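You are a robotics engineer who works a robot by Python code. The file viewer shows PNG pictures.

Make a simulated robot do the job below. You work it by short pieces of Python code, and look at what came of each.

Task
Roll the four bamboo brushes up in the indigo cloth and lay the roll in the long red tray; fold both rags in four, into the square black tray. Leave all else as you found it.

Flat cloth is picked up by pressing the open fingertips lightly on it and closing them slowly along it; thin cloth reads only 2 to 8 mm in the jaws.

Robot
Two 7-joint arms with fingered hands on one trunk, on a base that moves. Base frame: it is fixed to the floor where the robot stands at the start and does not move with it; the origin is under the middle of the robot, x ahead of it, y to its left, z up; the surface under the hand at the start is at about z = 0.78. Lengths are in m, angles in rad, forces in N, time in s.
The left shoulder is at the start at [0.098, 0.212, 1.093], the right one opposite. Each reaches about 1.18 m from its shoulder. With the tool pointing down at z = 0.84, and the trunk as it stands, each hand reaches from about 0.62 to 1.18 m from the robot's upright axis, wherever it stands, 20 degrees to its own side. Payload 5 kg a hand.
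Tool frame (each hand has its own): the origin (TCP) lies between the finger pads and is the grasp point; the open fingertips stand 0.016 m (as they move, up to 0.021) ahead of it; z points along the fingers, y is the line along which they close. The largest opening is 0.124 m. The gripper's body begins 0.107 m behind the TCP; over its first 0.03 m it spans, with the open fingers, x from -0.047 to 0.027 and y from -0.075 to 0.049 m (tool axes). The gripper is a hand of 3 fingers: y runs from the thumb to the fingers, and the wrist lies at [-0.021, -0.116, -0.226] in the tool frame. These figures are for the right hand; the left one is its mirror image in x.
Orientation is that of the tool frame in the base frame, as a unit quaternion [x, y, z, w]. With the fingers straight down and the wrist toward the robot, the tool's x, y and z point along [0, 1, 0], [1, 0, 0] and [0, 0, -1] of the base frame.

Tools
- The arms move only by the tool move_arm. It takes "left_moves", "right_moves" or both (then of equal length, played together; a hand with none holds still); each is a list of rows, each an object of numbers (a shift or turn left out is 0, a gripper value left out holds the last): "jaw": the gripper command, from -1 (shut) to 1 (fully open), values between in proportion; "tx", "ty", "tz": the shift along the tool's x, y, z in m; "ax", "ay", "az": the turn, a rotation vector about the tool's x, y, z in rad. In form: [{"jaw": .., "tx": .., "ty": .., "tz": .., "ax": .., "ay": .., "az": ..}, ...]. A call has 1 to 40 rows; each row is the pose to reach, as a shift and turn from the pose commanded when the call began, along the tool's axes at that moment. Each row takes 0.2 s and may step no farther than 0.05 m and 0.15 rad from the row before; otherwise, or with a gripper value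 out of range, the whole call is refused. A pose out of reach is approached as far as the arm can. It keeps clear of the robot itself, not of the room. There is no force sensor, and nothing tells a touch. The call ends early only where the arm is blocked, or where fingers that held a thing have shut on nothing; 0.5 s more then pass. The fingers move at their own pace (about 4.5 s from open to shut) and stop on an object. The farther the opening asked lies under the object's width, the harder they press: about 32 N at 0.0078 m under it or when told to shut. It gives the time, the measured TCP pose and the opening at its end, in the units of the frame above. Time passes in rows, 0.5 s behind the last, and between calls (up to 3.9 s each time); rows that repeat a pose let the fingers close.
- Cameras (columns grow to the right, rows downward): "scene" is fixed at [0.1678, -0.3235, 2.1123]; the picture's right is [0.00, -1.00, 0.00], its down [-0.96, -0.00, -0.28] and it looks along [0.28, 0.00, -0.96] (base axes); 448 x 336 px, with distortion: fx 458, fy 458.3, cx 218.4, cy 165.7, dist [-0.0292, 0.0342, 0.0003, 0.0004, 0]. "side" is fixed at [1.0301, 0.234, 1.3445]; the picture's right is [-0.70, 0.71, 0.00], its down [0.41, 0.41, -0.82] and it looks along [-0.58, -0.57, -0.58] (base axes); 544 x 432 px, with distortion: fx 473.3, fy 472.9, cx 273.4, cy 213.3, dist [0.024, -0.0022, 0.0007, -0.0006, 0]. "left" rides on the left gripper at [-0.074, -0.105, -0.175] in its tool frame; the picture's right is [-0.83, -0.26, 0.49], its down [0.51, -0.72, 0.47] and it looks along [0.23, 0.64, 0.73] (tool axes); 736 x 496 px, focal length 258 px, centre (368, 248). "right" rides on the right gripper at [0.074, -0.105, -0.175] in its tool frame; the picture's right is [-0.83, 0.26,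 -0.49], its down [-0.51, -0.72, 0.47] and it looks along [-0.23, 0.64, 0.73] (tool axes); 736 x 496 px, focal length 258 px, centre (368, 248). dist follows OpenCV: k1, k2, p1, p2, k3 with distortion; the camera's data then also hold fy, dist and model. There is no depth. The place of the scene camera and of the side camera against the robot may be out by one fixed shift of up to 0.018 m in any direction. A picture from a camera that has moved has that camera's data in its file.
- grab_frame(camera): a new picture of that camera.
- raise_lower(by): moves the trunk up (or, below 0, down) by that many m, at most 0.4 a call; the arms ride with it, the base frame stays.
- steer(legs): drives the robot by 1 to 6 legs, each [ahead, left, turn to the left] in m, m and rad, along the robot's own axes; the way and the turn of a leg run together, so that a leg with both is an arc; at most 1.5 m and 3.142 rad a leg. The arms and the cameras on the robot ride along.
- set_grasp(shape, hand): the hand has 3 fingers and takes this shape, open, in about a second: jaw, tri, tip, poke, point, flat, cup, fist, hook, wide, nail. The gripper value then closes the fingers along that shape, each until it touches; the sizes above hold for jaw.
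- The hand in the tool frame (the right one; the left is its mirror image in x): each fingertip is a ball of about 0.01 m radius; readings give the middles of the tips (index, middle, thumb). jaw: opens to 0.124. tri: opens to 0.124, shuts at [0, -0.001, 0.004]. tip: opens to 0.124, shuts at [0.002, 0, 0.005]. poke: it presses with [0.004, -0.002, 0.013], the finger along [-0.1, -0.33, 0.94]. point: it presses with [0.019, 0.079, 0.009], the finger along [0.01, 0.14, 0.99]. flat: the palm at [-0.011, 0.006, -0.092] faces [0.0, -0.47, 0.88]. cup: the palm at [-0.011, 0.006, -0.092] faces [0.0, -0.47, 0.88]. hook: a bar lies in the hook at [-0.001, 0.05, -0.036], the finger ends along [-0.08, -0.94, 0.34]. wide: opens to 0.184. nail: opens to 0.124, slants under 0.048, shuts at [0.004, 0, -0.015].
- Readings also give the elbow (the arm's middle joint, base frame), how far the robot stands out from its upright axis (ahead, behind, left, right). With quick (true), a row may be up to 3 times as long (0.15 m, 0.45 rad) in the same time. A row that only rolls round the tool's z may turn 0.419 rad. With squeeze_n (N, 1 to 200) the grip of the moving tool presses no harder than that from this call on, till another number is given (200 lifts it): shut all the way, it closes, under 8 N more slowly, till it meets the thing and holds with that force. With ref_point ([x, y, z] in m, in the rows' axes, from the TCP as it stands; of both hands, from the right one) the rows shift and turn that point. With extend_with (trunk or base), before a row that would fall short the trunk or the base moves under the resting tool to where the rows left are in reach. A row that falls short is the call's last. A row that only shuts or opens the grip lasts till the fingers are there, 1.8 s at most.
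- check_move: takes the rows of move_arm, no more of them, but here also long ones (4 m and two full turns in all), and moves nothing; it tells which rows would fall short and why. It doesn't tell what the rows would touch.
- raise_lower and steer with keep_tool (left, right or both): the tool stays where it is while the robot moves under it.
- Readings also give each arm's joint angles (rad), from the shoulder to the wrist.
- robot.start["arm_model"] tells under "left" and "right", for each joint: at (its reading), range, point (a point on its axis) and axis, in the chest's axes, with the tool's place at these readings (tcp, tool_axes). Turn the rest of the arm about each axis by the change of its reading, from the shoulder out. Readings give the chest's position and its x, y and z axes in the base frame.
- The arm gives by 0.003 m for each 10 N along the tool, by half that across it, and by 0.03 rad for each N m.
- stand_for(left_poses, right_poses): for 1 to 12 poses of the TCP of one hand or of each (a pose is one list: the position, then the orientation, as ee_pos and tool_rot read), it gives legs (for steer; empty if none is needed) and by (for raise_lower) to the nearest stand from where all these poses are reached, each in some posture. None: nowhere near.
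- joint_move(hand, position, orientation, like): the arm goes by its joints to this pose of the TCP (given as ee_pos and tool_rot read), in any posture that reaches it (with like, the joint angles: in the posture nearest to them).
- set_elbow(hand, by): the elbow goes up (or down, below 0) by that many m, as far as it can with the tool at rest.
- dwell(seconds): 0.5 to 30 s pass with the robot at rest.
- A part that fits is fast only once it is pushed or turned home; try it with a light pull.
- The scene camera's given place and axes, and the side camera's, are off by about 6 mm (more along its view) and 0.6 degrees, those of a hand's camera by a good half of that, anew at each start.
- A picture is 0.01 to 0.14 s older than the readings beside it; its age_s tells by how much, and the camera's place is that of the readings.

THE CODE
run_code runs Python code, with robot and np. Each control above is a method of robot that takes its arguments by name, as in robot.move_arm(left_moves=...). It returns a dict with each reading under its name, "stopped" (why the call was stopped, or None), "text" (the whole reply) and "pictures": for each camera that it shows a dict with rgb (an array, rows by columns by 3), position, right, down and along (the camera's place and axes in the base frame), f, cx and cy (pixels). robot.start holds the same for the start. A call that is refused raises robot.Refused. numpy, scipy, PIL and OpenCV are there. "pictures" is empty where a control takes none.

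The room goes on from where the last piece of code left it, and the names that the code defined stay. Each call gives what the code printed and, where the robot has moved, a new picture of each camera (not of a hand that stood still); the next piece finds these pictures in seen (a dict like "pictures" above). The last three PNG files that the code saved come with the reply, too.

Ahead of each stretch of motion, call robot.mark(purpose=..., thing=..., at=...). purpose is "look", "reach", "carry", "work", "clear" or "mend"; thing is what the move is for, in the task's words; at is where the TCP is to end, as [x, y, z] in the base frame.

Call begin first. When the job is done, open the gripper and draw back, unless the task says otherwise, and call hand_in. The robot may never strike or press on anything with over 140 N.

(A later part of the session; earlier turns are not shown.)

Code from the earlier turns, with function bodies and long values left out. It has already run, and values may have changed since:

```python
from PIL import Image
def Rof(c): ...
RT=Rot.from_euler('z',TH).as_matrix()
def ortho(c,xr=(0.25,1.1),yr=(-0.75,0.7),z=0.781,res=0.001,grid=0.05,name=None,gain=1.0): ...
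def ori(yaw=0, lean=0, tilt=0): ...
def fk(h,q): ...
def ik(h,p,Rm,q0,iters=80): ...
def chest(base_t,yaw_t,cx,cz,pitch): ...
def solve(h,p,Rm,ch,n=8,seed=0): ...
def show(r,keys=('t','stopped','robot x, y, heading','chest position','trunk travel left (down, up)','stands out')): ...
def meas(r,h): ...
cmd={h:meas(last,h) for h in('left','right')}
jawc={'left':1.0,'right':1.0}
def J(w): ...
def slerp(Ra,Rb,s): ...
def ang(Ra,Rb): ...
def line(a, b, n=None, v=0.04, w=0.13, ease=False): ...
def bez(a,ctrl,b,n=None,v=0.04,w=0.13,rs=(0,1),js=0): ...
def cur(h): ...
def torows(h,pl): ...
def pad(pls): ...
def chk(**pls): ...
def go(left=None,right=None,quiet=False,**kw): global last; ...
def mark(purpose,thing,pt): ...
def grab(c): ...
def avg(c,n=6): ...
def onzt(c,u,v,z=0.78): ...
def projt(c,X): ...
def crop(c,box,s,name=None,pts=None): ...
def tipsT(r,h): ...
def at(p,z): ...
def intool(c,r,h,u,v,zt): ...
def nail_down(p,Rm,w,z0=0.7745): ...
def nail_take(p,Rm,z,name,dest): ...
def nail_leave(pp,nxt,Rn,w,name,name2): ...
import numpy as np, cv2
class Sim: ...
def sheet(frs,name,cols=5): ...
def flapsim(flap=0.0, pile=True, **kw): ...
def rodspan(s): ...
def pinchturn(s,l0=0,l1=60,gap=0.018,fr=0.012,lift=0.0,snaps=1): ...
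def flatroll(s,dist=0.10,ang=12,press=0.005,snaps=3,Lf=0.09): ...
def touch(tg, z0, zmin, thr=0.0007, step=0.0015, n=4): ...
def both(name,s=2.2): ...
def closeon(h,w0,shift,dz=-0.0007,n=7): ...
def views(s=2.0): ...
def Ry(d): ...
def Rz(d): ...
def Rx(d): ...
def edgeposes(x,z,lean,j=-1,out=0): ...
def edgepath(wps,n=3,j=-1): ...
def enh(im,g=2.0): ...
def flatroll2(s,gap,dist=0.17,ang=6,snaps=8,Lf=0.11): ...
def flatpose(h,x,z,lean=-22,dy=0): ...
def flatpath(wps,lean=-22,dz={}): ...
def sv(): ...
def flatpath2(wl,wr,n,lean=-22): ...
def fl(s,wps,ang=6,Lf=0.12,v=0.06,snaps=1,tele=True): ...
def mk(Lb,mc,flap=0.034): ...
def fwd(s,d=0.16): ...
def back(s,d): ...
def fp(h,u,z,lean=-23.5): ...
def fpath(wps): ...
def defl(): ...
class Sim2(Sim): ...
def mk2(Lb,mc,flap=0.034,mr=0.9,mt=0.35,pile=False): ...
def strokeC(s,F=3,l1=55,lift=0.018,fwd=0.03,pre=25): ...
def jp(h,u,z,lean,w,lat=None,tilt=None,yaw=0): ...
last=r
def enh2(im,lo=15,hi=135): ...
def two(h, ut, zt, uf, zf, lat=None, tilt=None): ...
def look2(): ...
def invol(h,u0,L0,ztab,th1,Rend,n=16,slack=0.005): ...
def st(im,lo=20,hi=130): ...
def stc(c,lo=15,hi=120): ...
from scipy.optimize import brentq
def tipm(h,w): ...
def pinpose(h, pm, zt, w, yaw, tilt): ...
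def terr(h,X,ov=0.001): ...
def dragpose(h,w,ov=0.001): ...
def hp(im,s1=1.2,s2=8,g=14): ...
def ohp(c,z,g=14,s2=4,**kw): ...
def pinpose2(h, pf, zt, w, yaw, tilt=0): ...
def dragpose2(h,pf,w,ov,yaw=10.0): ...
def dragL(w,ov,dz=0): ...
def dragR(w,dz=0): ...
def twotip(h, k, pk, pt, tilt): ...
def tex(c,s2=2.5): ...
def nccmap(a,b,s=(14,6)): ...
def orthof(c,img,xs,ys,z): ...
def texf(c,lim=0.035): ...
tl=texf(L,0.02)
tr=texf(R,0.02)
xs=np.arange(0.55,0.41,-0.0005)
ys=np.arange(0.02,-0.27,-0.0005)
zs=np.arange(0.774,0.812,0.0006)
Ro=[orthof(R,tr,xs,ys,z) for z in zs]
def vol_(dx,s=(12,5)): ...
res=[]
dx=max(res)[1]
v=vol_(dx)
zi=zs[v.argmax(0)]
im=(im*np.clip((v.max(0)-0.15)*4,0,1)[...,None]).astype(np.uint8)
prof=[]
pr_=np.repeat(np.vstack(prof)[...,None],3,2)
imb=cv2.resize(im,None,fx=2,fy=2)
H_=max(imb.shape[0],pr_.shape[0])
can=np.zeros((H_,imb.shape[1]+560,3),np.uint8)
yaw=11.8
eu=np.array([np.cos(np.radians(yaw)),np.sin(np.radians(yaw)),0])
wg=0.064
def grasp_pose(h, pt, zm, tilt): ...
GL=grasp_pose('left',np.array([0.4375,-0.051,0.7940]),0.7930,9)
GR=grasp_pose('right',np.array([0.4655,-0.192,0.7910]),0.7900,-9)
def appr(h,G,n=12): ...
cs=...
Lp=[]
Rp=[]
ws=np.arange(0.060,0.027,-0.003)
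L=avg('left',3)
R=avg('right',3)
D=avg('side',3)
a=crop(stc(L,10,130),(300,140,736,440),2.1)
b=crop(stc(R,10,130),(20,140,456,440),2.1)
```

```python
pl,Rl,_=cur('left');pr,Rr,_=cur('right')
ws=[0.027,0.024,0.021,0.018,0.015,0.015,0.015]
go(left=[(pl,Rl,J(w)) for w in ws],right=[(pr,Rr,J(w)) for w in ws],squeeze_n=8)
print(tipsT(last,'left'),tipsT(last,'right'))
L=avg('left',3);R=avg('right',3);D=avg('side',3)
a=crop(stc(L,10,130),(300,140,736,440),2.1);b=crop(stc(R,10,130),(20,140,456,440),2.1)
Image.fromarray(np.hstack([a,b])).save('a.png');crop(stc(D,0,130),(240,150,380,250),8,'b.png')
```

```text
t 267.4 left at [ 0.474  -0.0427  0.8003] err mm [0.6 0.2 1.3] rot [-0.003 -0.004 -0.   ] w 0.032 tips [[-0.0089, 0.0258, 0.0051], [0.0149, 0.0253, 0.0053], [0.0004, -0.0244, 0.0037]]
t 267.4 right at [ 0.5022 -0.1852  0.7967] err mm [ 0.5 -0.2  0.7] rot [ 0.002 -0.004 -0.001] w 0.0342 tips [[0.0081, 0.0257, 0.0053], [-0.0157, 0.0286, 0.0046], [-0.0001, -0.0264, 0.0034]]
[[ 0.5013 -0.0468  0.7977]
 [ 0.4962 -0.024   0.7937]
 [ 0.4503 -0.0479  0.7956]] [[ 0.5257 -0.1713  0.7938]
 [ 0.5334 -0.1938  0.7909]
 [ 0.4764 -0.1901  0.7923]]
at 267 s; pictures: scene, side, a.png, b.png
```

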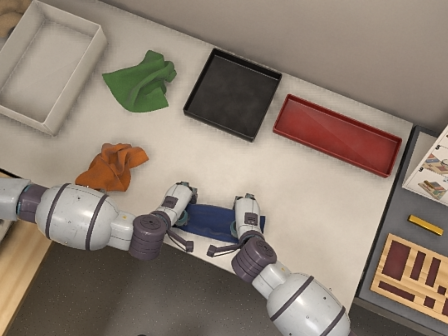

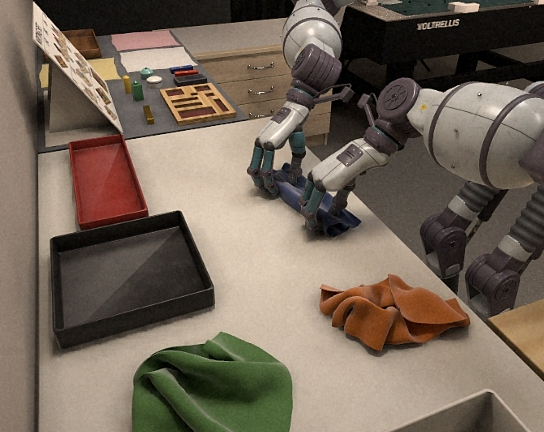

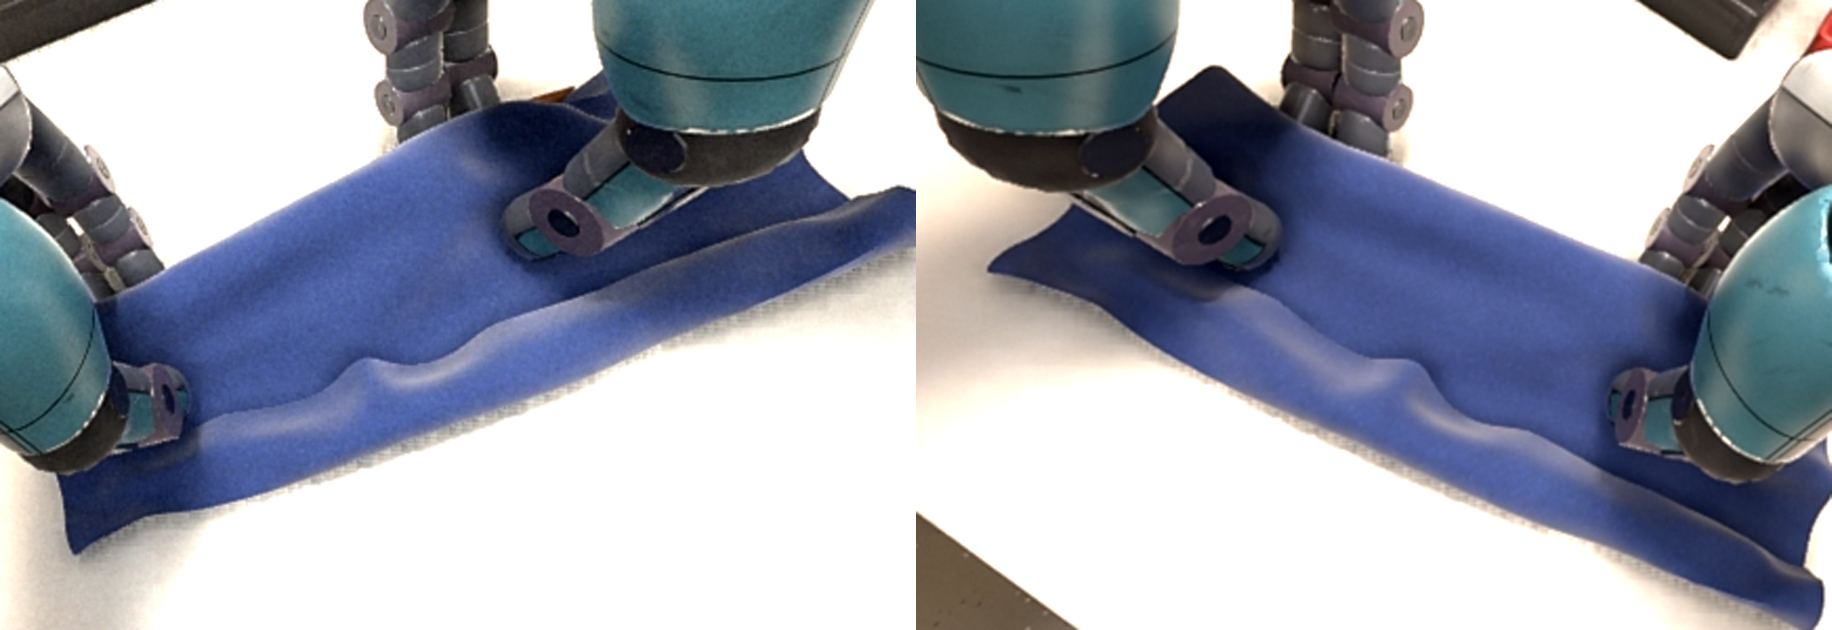

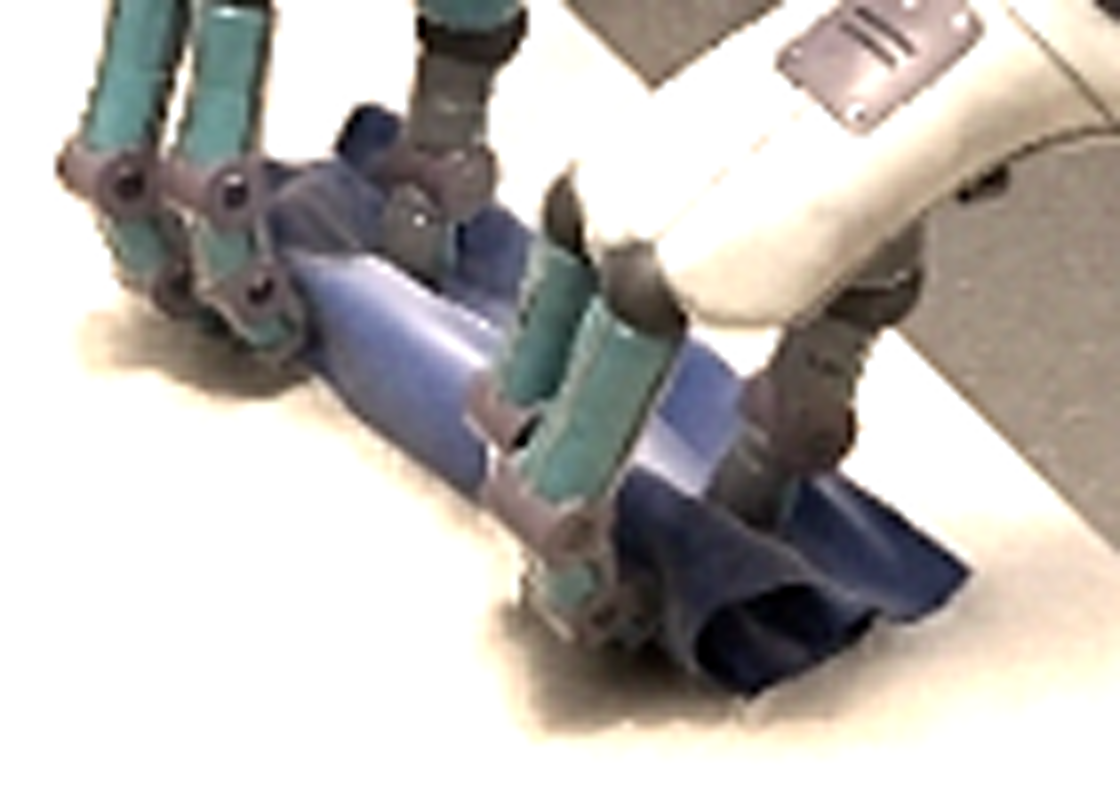

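```python
pl,Rl,_=cur('left');pr,Rr,_=cur('right')
dz=np.array([0,0,0.022])
mark('carry','roll of brushes',pr+dz)
go(left=line((pl,Rl,-1),(pl+dz,Rl,-1),n=7,ease=True),right=line((pr,Rr,-1),(pr+dz,Rr,-1),n=7,ease=True),squeeze_n=8)
print(tipsT(last,'left'),tipsT(last,'right'))
L=avg('left',3);R=avg('right',3);D=avg('side',3)
a=crop(stc(L,10,130),(300,140,736,440),2.1);b=crop(stc(R,10,130),(20,140,456,440),2.1)
Image.fromarray(np.hstack([a,b])).save('a.png');crop(stc(D,0,130),(240,140,380,250),8,'b.png')
```

```text
STOPPED stopped in row 7 (right hand): the held thing left the tool; the commanded pose is now the measured one
t: 269.4
left_ee_pos: [0.417, -0.2293, 0.8208]
left_tool_rot: [0.775, 0.627, -0.05, 0.065]
left_width: 0.014
left_shape: jaw
left_fingertips: [[-0.009, 0.0159, 0.0053], [0.0155, 0.0156, 0.0052], [-0.0012, -0.0169, 0.0029]]
left_joint angles: [1.37, 0.808, -1.569, 2.213, 0.288, -1.422, 1.782]
left_elbow: [0.4, 0.2809, 1.095]
right_ee_pos: [0.3857, -0.3712, 0.8174]
right_tool_rot: [0.773, 0.629, 0.074, -0.035]
right_width: 0.0118
right_shape: jaw
right_fingertips: [[0.0078, 0.0162, 0.0054], [-0.0159, 0.0163, 0.0052], [-0.0001, -0.017, 0.0048]]
right_joint angles: [1.232, 0.862, -1.342, 2.114, 0.445, -1.063, 1.213]
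right_elbow: [-0.078, -0.6929, 1.0742]
left joints allow a turn about the tool's z of: [1.571, -1.396]
right joints allow a turn about the tool's z of: [1.92, -0.873]
trunk travel left (down, up): [-0.482, 0.082]
robot x, y, heading: [-0.1458, -0.0605, -0.419]
stands out: [0.68, 0.26, 0.61, 0.64]
chest position: [-0.1055, -0.0762, 1.2996]
chest axes: [[0.8458, -0.3781, -0.3764], [0.4082, 0.9129, 0.0], [0.3436, -0.1536, 0.9265]]
stopped in row 7 (right hand): the held thing left the tool; the commanded pose is now the measured one
t 269.4 left at [ 0.474  -0.0427  0.8208] err mm [0. 0. 0.] rot [0. 0. 0.] w 0.014 tips [[-0.009, 0.0159, 0.0053], [0.0155, 0.0156, 0.0052], [-0.0012, -0.0169, 0.0029]]
t 269.4 right at [ 0.5023 -0.1852  0.8174] err mm [0. 0. 0.] rot [0. 0. 0.] w 0.0118 tips [[0.0078, 0.0162, 0.0054], [-0.0159, 0.0163, 0.0052], [-0.0001, -0.017, 0.0048]]
[[ 0.4917 -0.0489  0.8176]
 [ 0.4866 -0.0252  0.8138]
 [ 0.4579 -0.0477  0.8175]] [[ 0.5165 -0.1735  0.8139]
 [ 0.5215 -0.1964  0.8104]
 [ 0.4857 -0.188   0.812 ]]
at 271 s; pictures: scene, right, left, side, a.png, b.png
```

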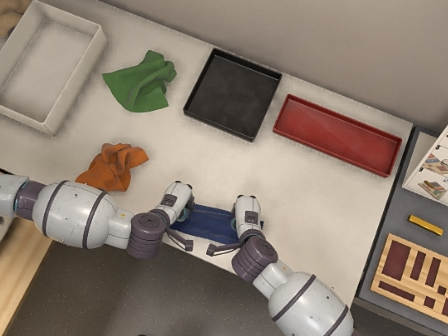

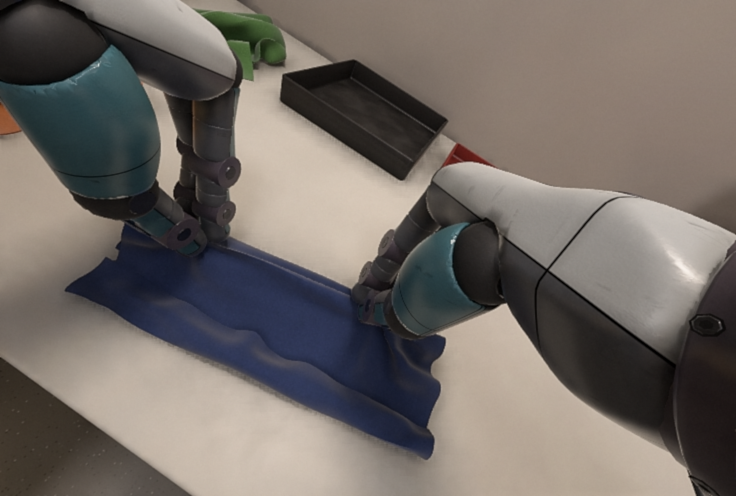

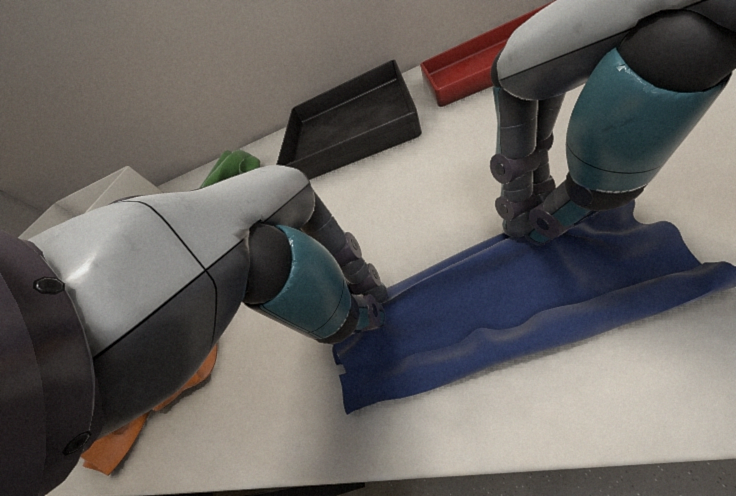

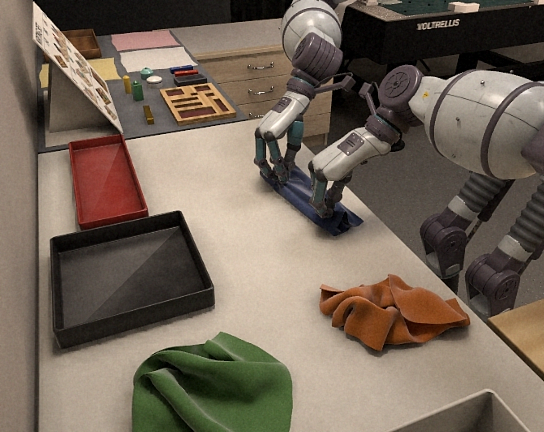

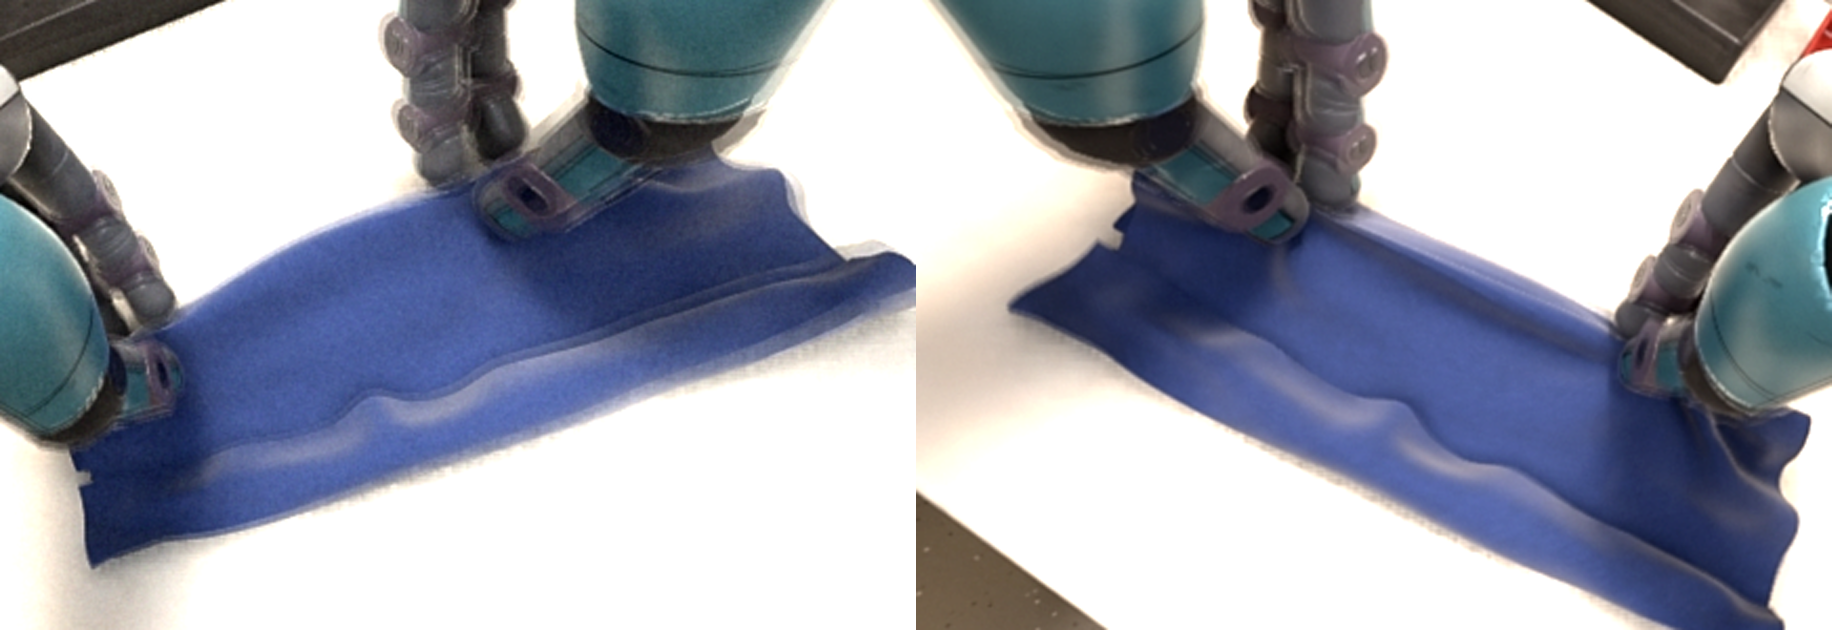

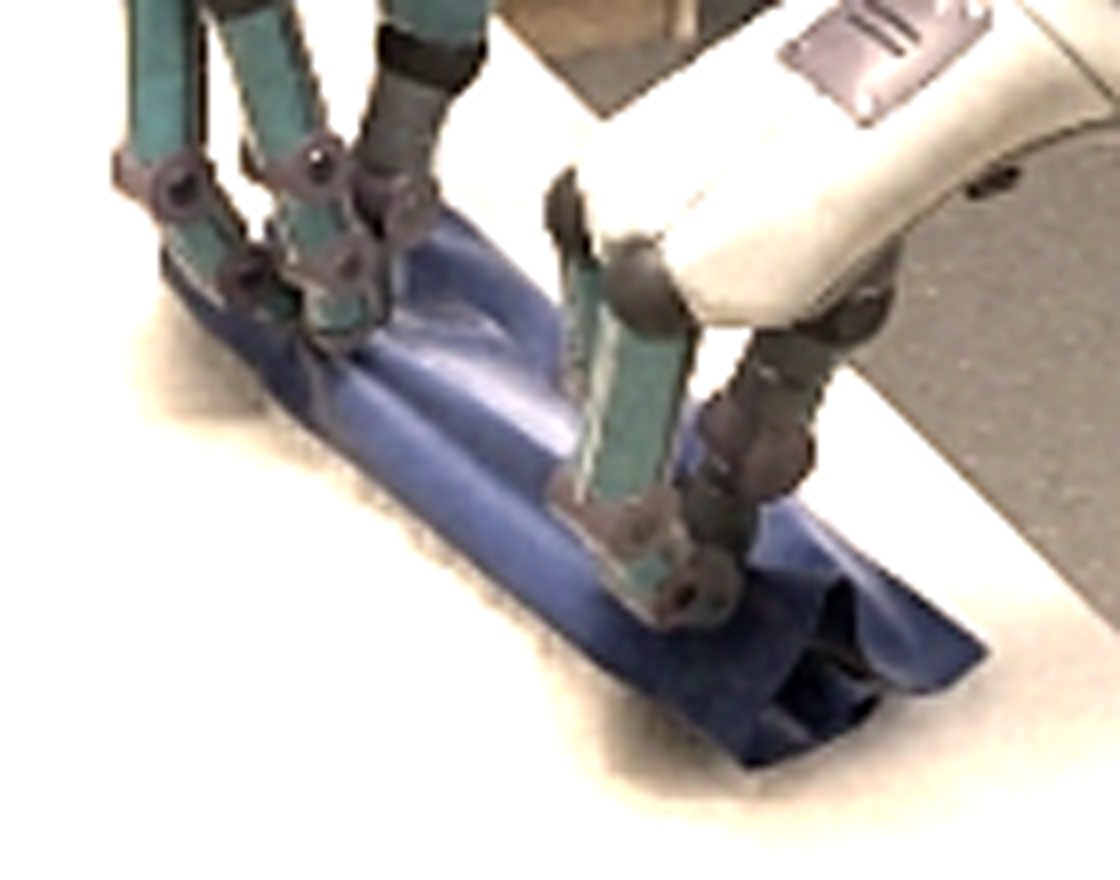

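```python
L=avg('left',8);R=avg('right',8);D=avg('side',14)
a=crop(stc(L,10,130),(300,140,736,440),2.1);b=crop(stc(R,10,130),(20,170,456,470),2.1)
Image.fromarray(np.hstack([a,b])).save('a.png');crop(stc(D,0,75),(305,195,370,245),16,'b.png')
kw=dict(xr=(0.38,0.56),yr=(-0.31,0.05),res=0.0004,grid=0.02)
S=avg('scene',6)
Image.fromarray(np.vstack([np.hstack([ortho(stc(L),z=0.79,**kw),ortho(stc(R),z=0.787,**kw)]),np.hstack([ortho(stc(S),z=0.787,**kw),ortho(stc(D),z=0.787,**kw)])])).save('o1.png')
```

```text
at 282 s; pictures: a.png, b.png, o1.png
```

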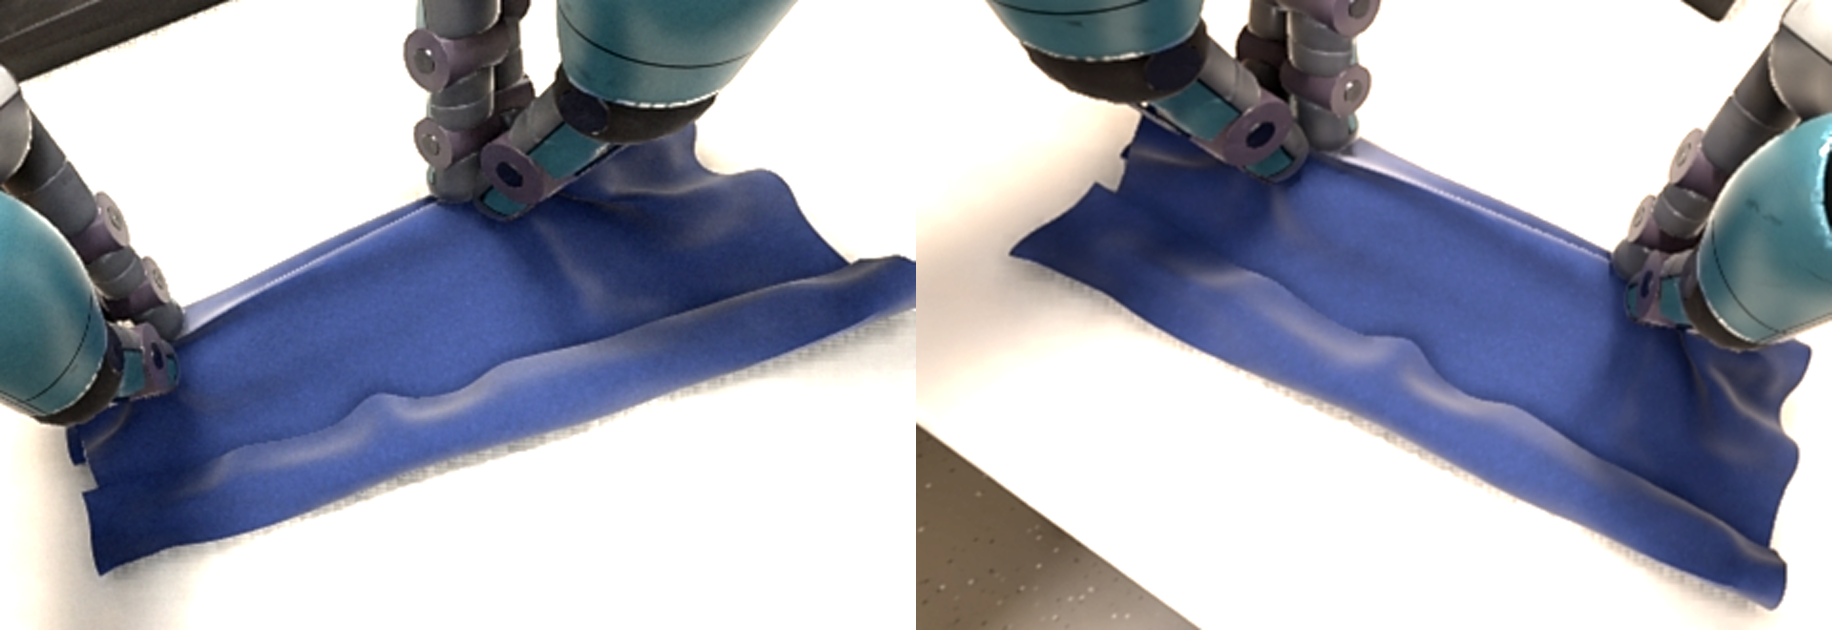

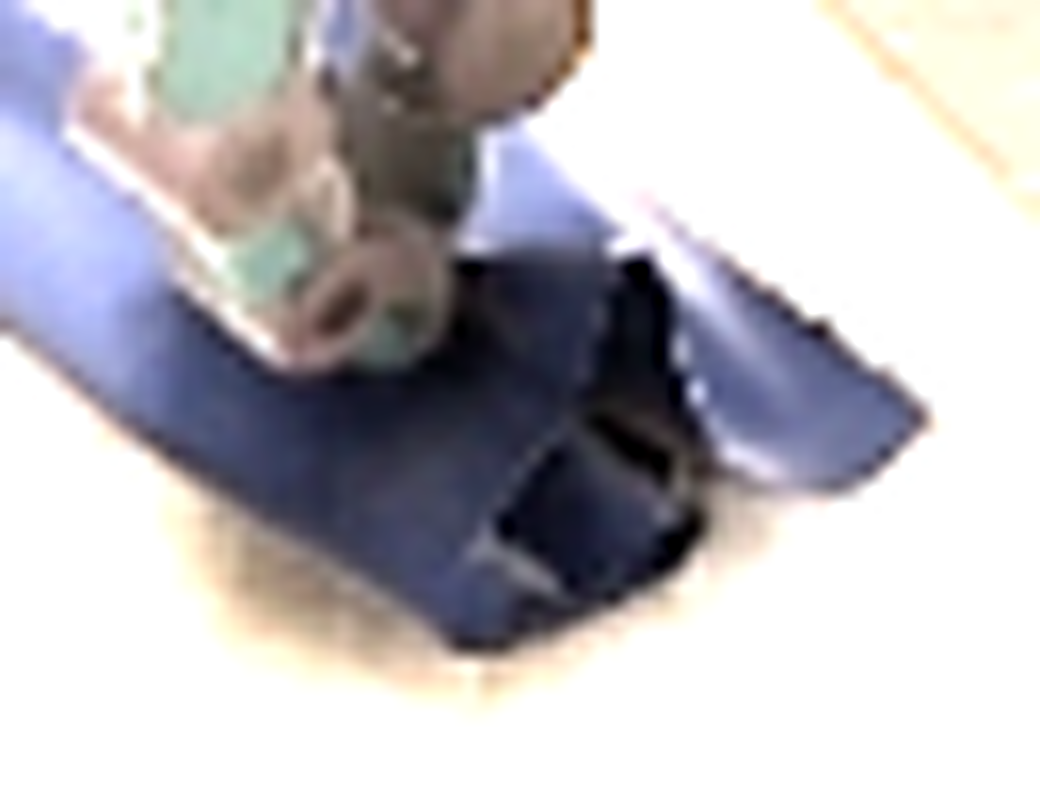

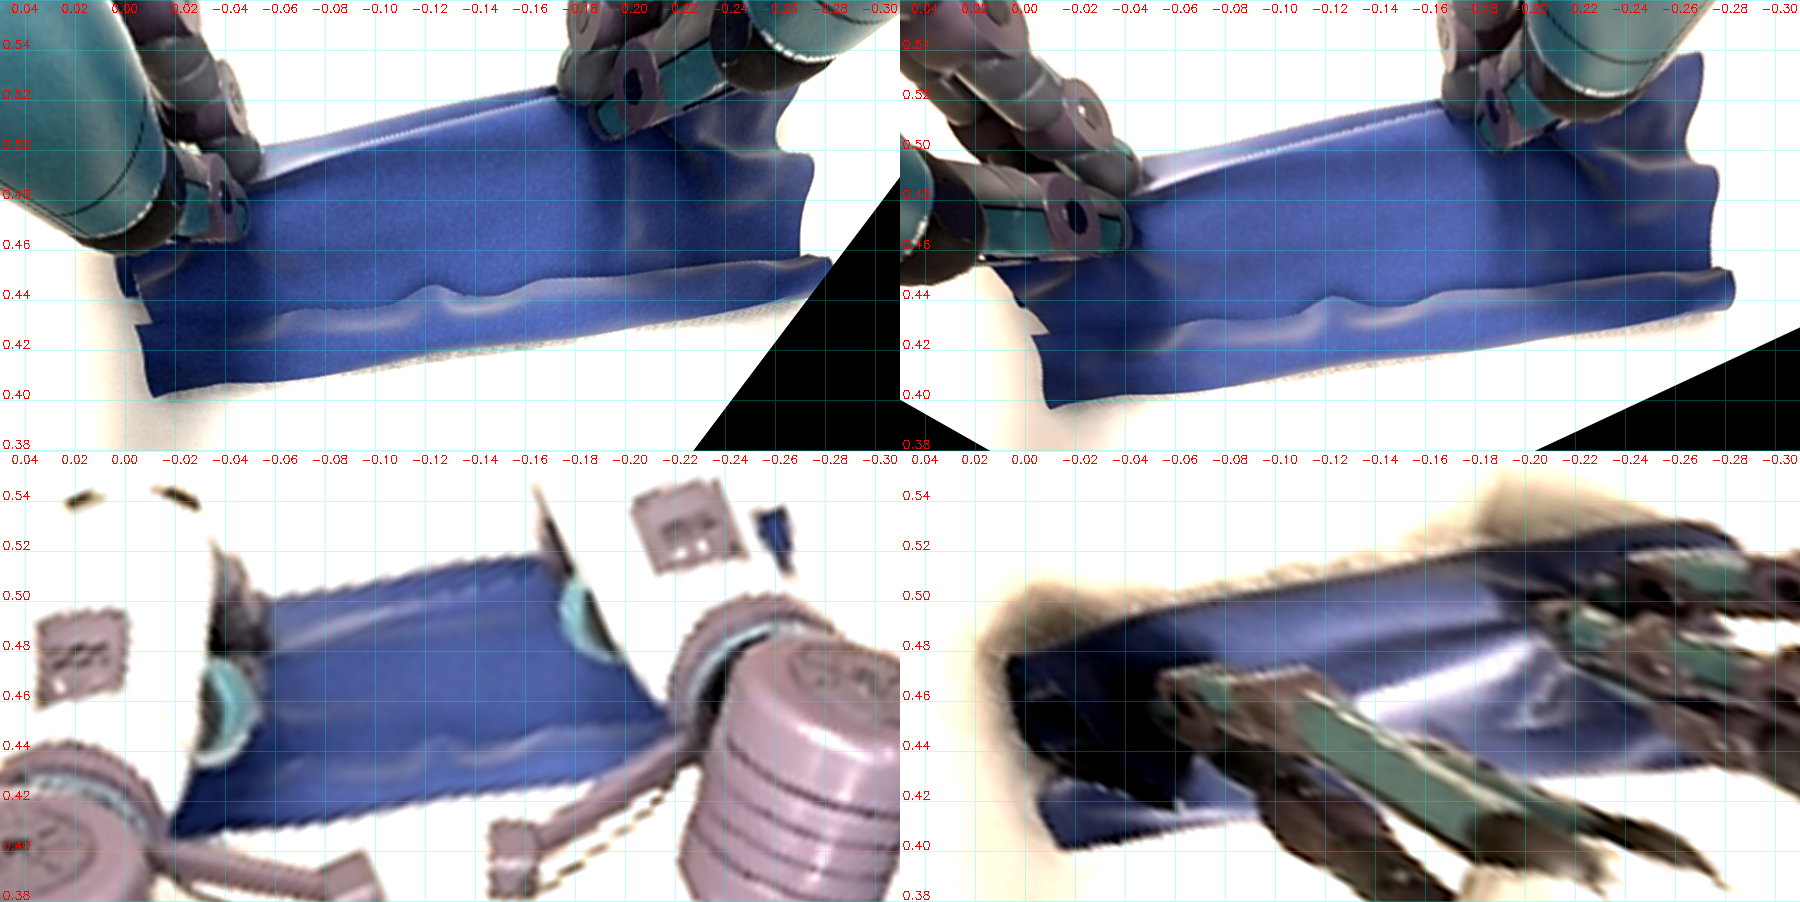

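```python
mark('mend','roll of brushes, take it by its ends',np.array([0.465,-0.003,0.83]))
r=robot.set_grasp(shape='tip',hand='left');last=r;jawc['left']=1.0
print(r['left_fingertips'],r['left_width'],r['t'])
cmd['left']=meas(r,'left')
pl,Rl,_=cur('left');pr,Rr,_=cur('right')
wg=0.060
HL=(np.array([0.462,0.000,0.835]),ori(12,-0.3,0),J(wg));HR=(np.array([0.508,-0.252,0.835]),ori(12,-0.3,0),J(wg))
Rp=[(pr,Rr,J(0.013))]*2+bez((pr,Rr,J(wg)),[at(pr,0.84)],HR,n=10)
Lp=bez(cur('left'),[at(pl,0.84)],HL,n=12)
go(left=Lp,right=Rp,squeeze_n=20)
print(tipsT(last,'left'),tipsT(last,'right'))
L=avg('left',8);R=avg('right',8);D=avg('side',8)
kw=dict(xr=(0.38,0.56),yr=(-0.31,0.05),res=0.0004,grid=0.02)
Image.fromarray(np.vstack([np.hstack([ortho(stc(L),z=0.79,**kw),ortho(stc(R),z=0.787,**kw)]),np.hstack([ohp(L,0.79,**kw),ohp(R,0.787,**kw)])])).save('o1.png')
crop(stc(D,0,130),(240,140,380,250),8,'b.png')
```

```text
[[-0.0015, 0.0665, 0.0049], [0.0123, -0.0059, -0.053], [0.0, -0.0694, 0.003]] 0.1128 283.5
t 286.5 left at [ 0.4618 -0.0004  0.8346] err mm [-0.2 -0.4 -0.4] rot [ 0.001 -0.    -0.002] w 0.0589 tips [[-0.0005, 0.0388, 0.0047], [0.0131, -0.0034, -0.0571], [0.0006, -0.0408, 0.0036]]
t 286.5 right at [ 0.508  -0.2523  0.8352] err mm [-0.  -0.3  0.2] rot [-0.     0.002 -0.002] w 0.0588 tips [[0.0089, 0.0384, 0.0053], [-0.0157, 0.0399, 0.005], [0.0004, -0.0409, 0.0036]]
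[[ 0.4999  0.0071  0.8301]
 [ 0.4554  0.0116  0.8917]
 [ 0.4218 -0.0082  0.8308]] [[ 0.5437 -0.2357  0.83  ]
 [ 0.5503 -0.2595  0.8303]
 [ 0.4679 -0.2604  0.8315]]
at 287 s; pictures: scene, right, left, side, o1.png, b.png
```

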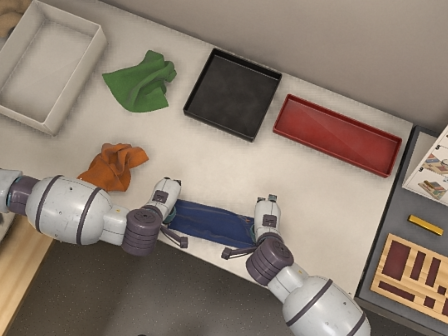

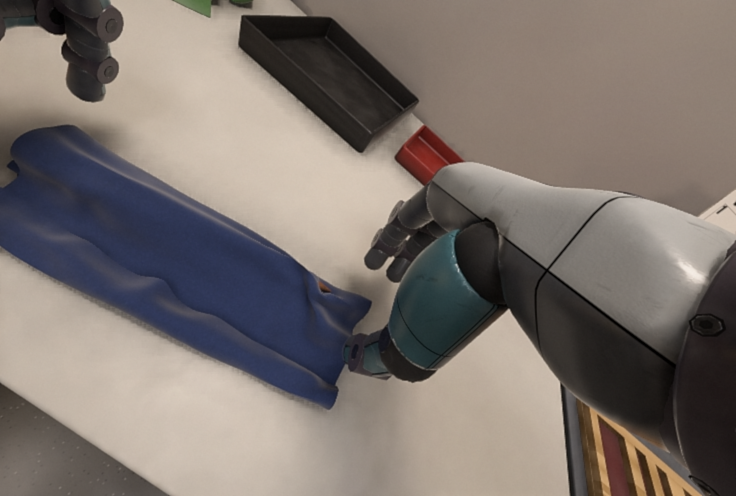

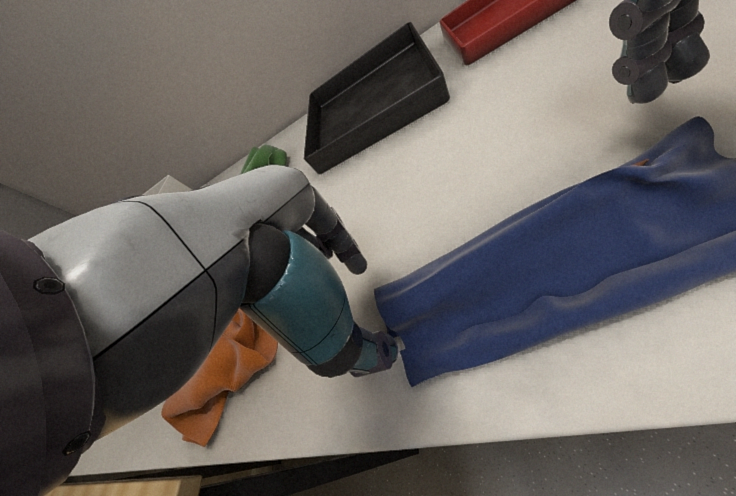

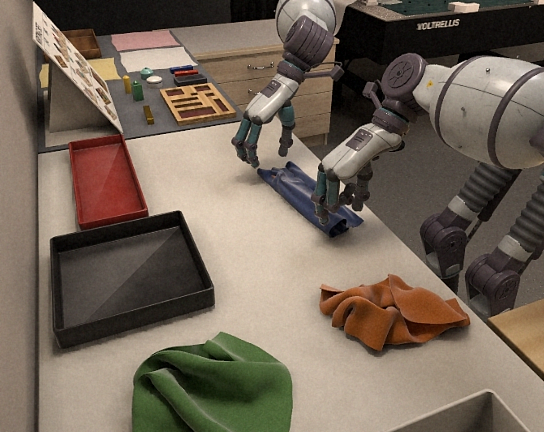

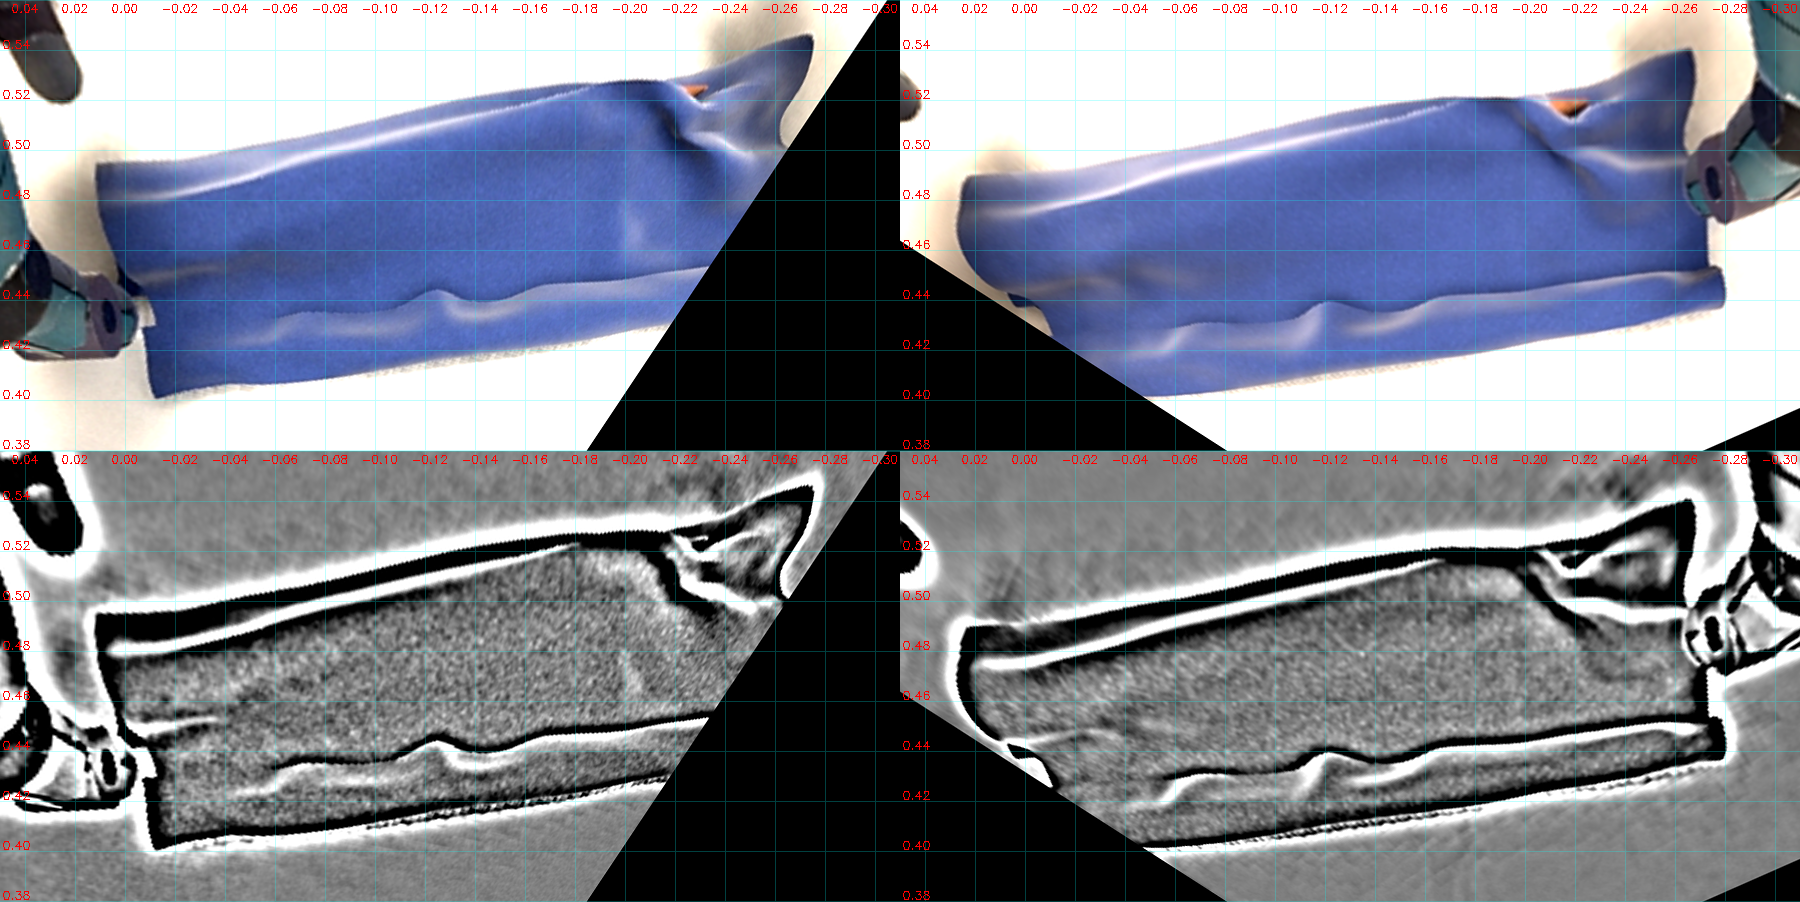

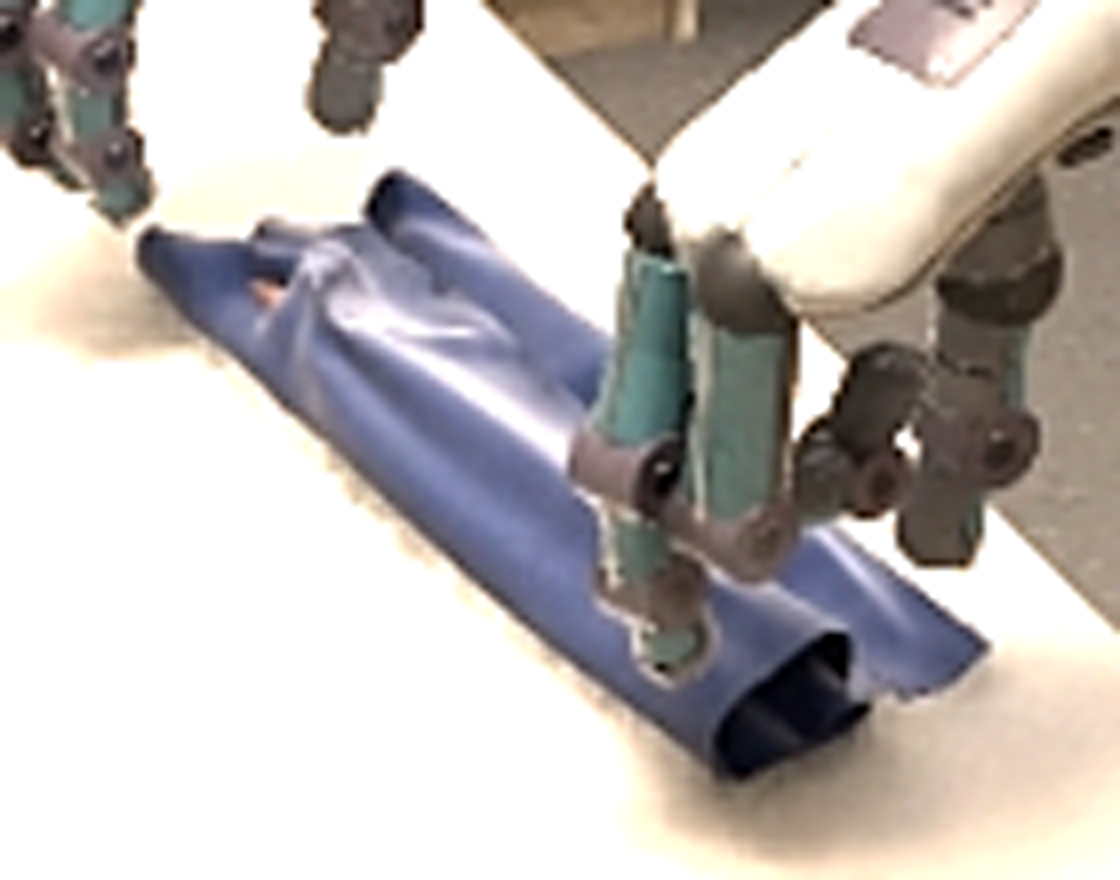

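```python
D=avg('side',25);L=avg('left',16);R=avg('right',16)
d=dict(D);d['rgb']=np.clip((D['rgb'].astype(float)/70)**0.8*255,0,255).astype(np.uint8)
crop(d,(318,208,368,244),22,'b.png')
tl=texf(L,0.025);tr=texf(R,0.025)
xs=np.arange(0.55,0.40,-0.0005);ys=np.arange(0.02,-0.27,-0.0005);zs=np.arange(0.774,0.82,0.0006)
Ro=[orthof(R,tr,xs,ys,z) for z in zs]
res=[]
for dx in np.arange(0.0,0.0061,0.0005):
    v=vol_(dx);sc=v.max(0)[90:180,160:440].mean();res.append((sc,dx))
print(np.round(res,4).tolist())
dx=max(res)[1];v=vol_(dx,(10,3))
prof=[]
for Yq in(-0.02,-0.05,-0.09,-0.13,-0.17,-0.21):
    j=np.argmin(abs(ys-Yq));p=cv2.resize(np.clip(v[:,:,j][::-1]*400,0,255).astype(np.uint8),(900,int(len(zs)*3.6)));p=np.repeat(p[...,None],3,2).copy()
    for X in np.arange(0.42,0.55,0.02): u=int((0.55-X)*6000);cv2.line(p,(u,0),(u,12),(255,255,0),1);cv2.putText(p,'%.2f'%X,(u+2,12),0,0.4,(255,255,0),1)
    for z in (0.78,0.79,0.80,0.81): q=int((zs[-1]-z)*6000);cv2.line(p,(0,q),(20,q),(255,0,0),1);cv2.putText(p,'%.2f'%z,(22,q+4),0,0.4,(255,0,0),1)
    cv2.putText(p,'Y=%.2f'%Yq,(800,30),0,0.5,(0,255,0),1);prof.append(p)
Image.fromarray(np.hstack([np.vstack(prof[:3]),np.vstack(prof[3:])])).save('o1.png')
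```

```text
[[0.1679, 0.0], [0.1729, 0.0005], [0.1763, 0.001], [0.174, 0.0015], [0.1757, 0.002], [0.2085, 0.0025], [0.2574, 0.003], [0.2849, 0.0035], [0.2631, 0.004], [0.2137, 0.0045], [0.1798, 0.005], [0.1716, 0.0055], [0.1641, 0.006]]
at 287 s; pictures: b.png, o1.png
```

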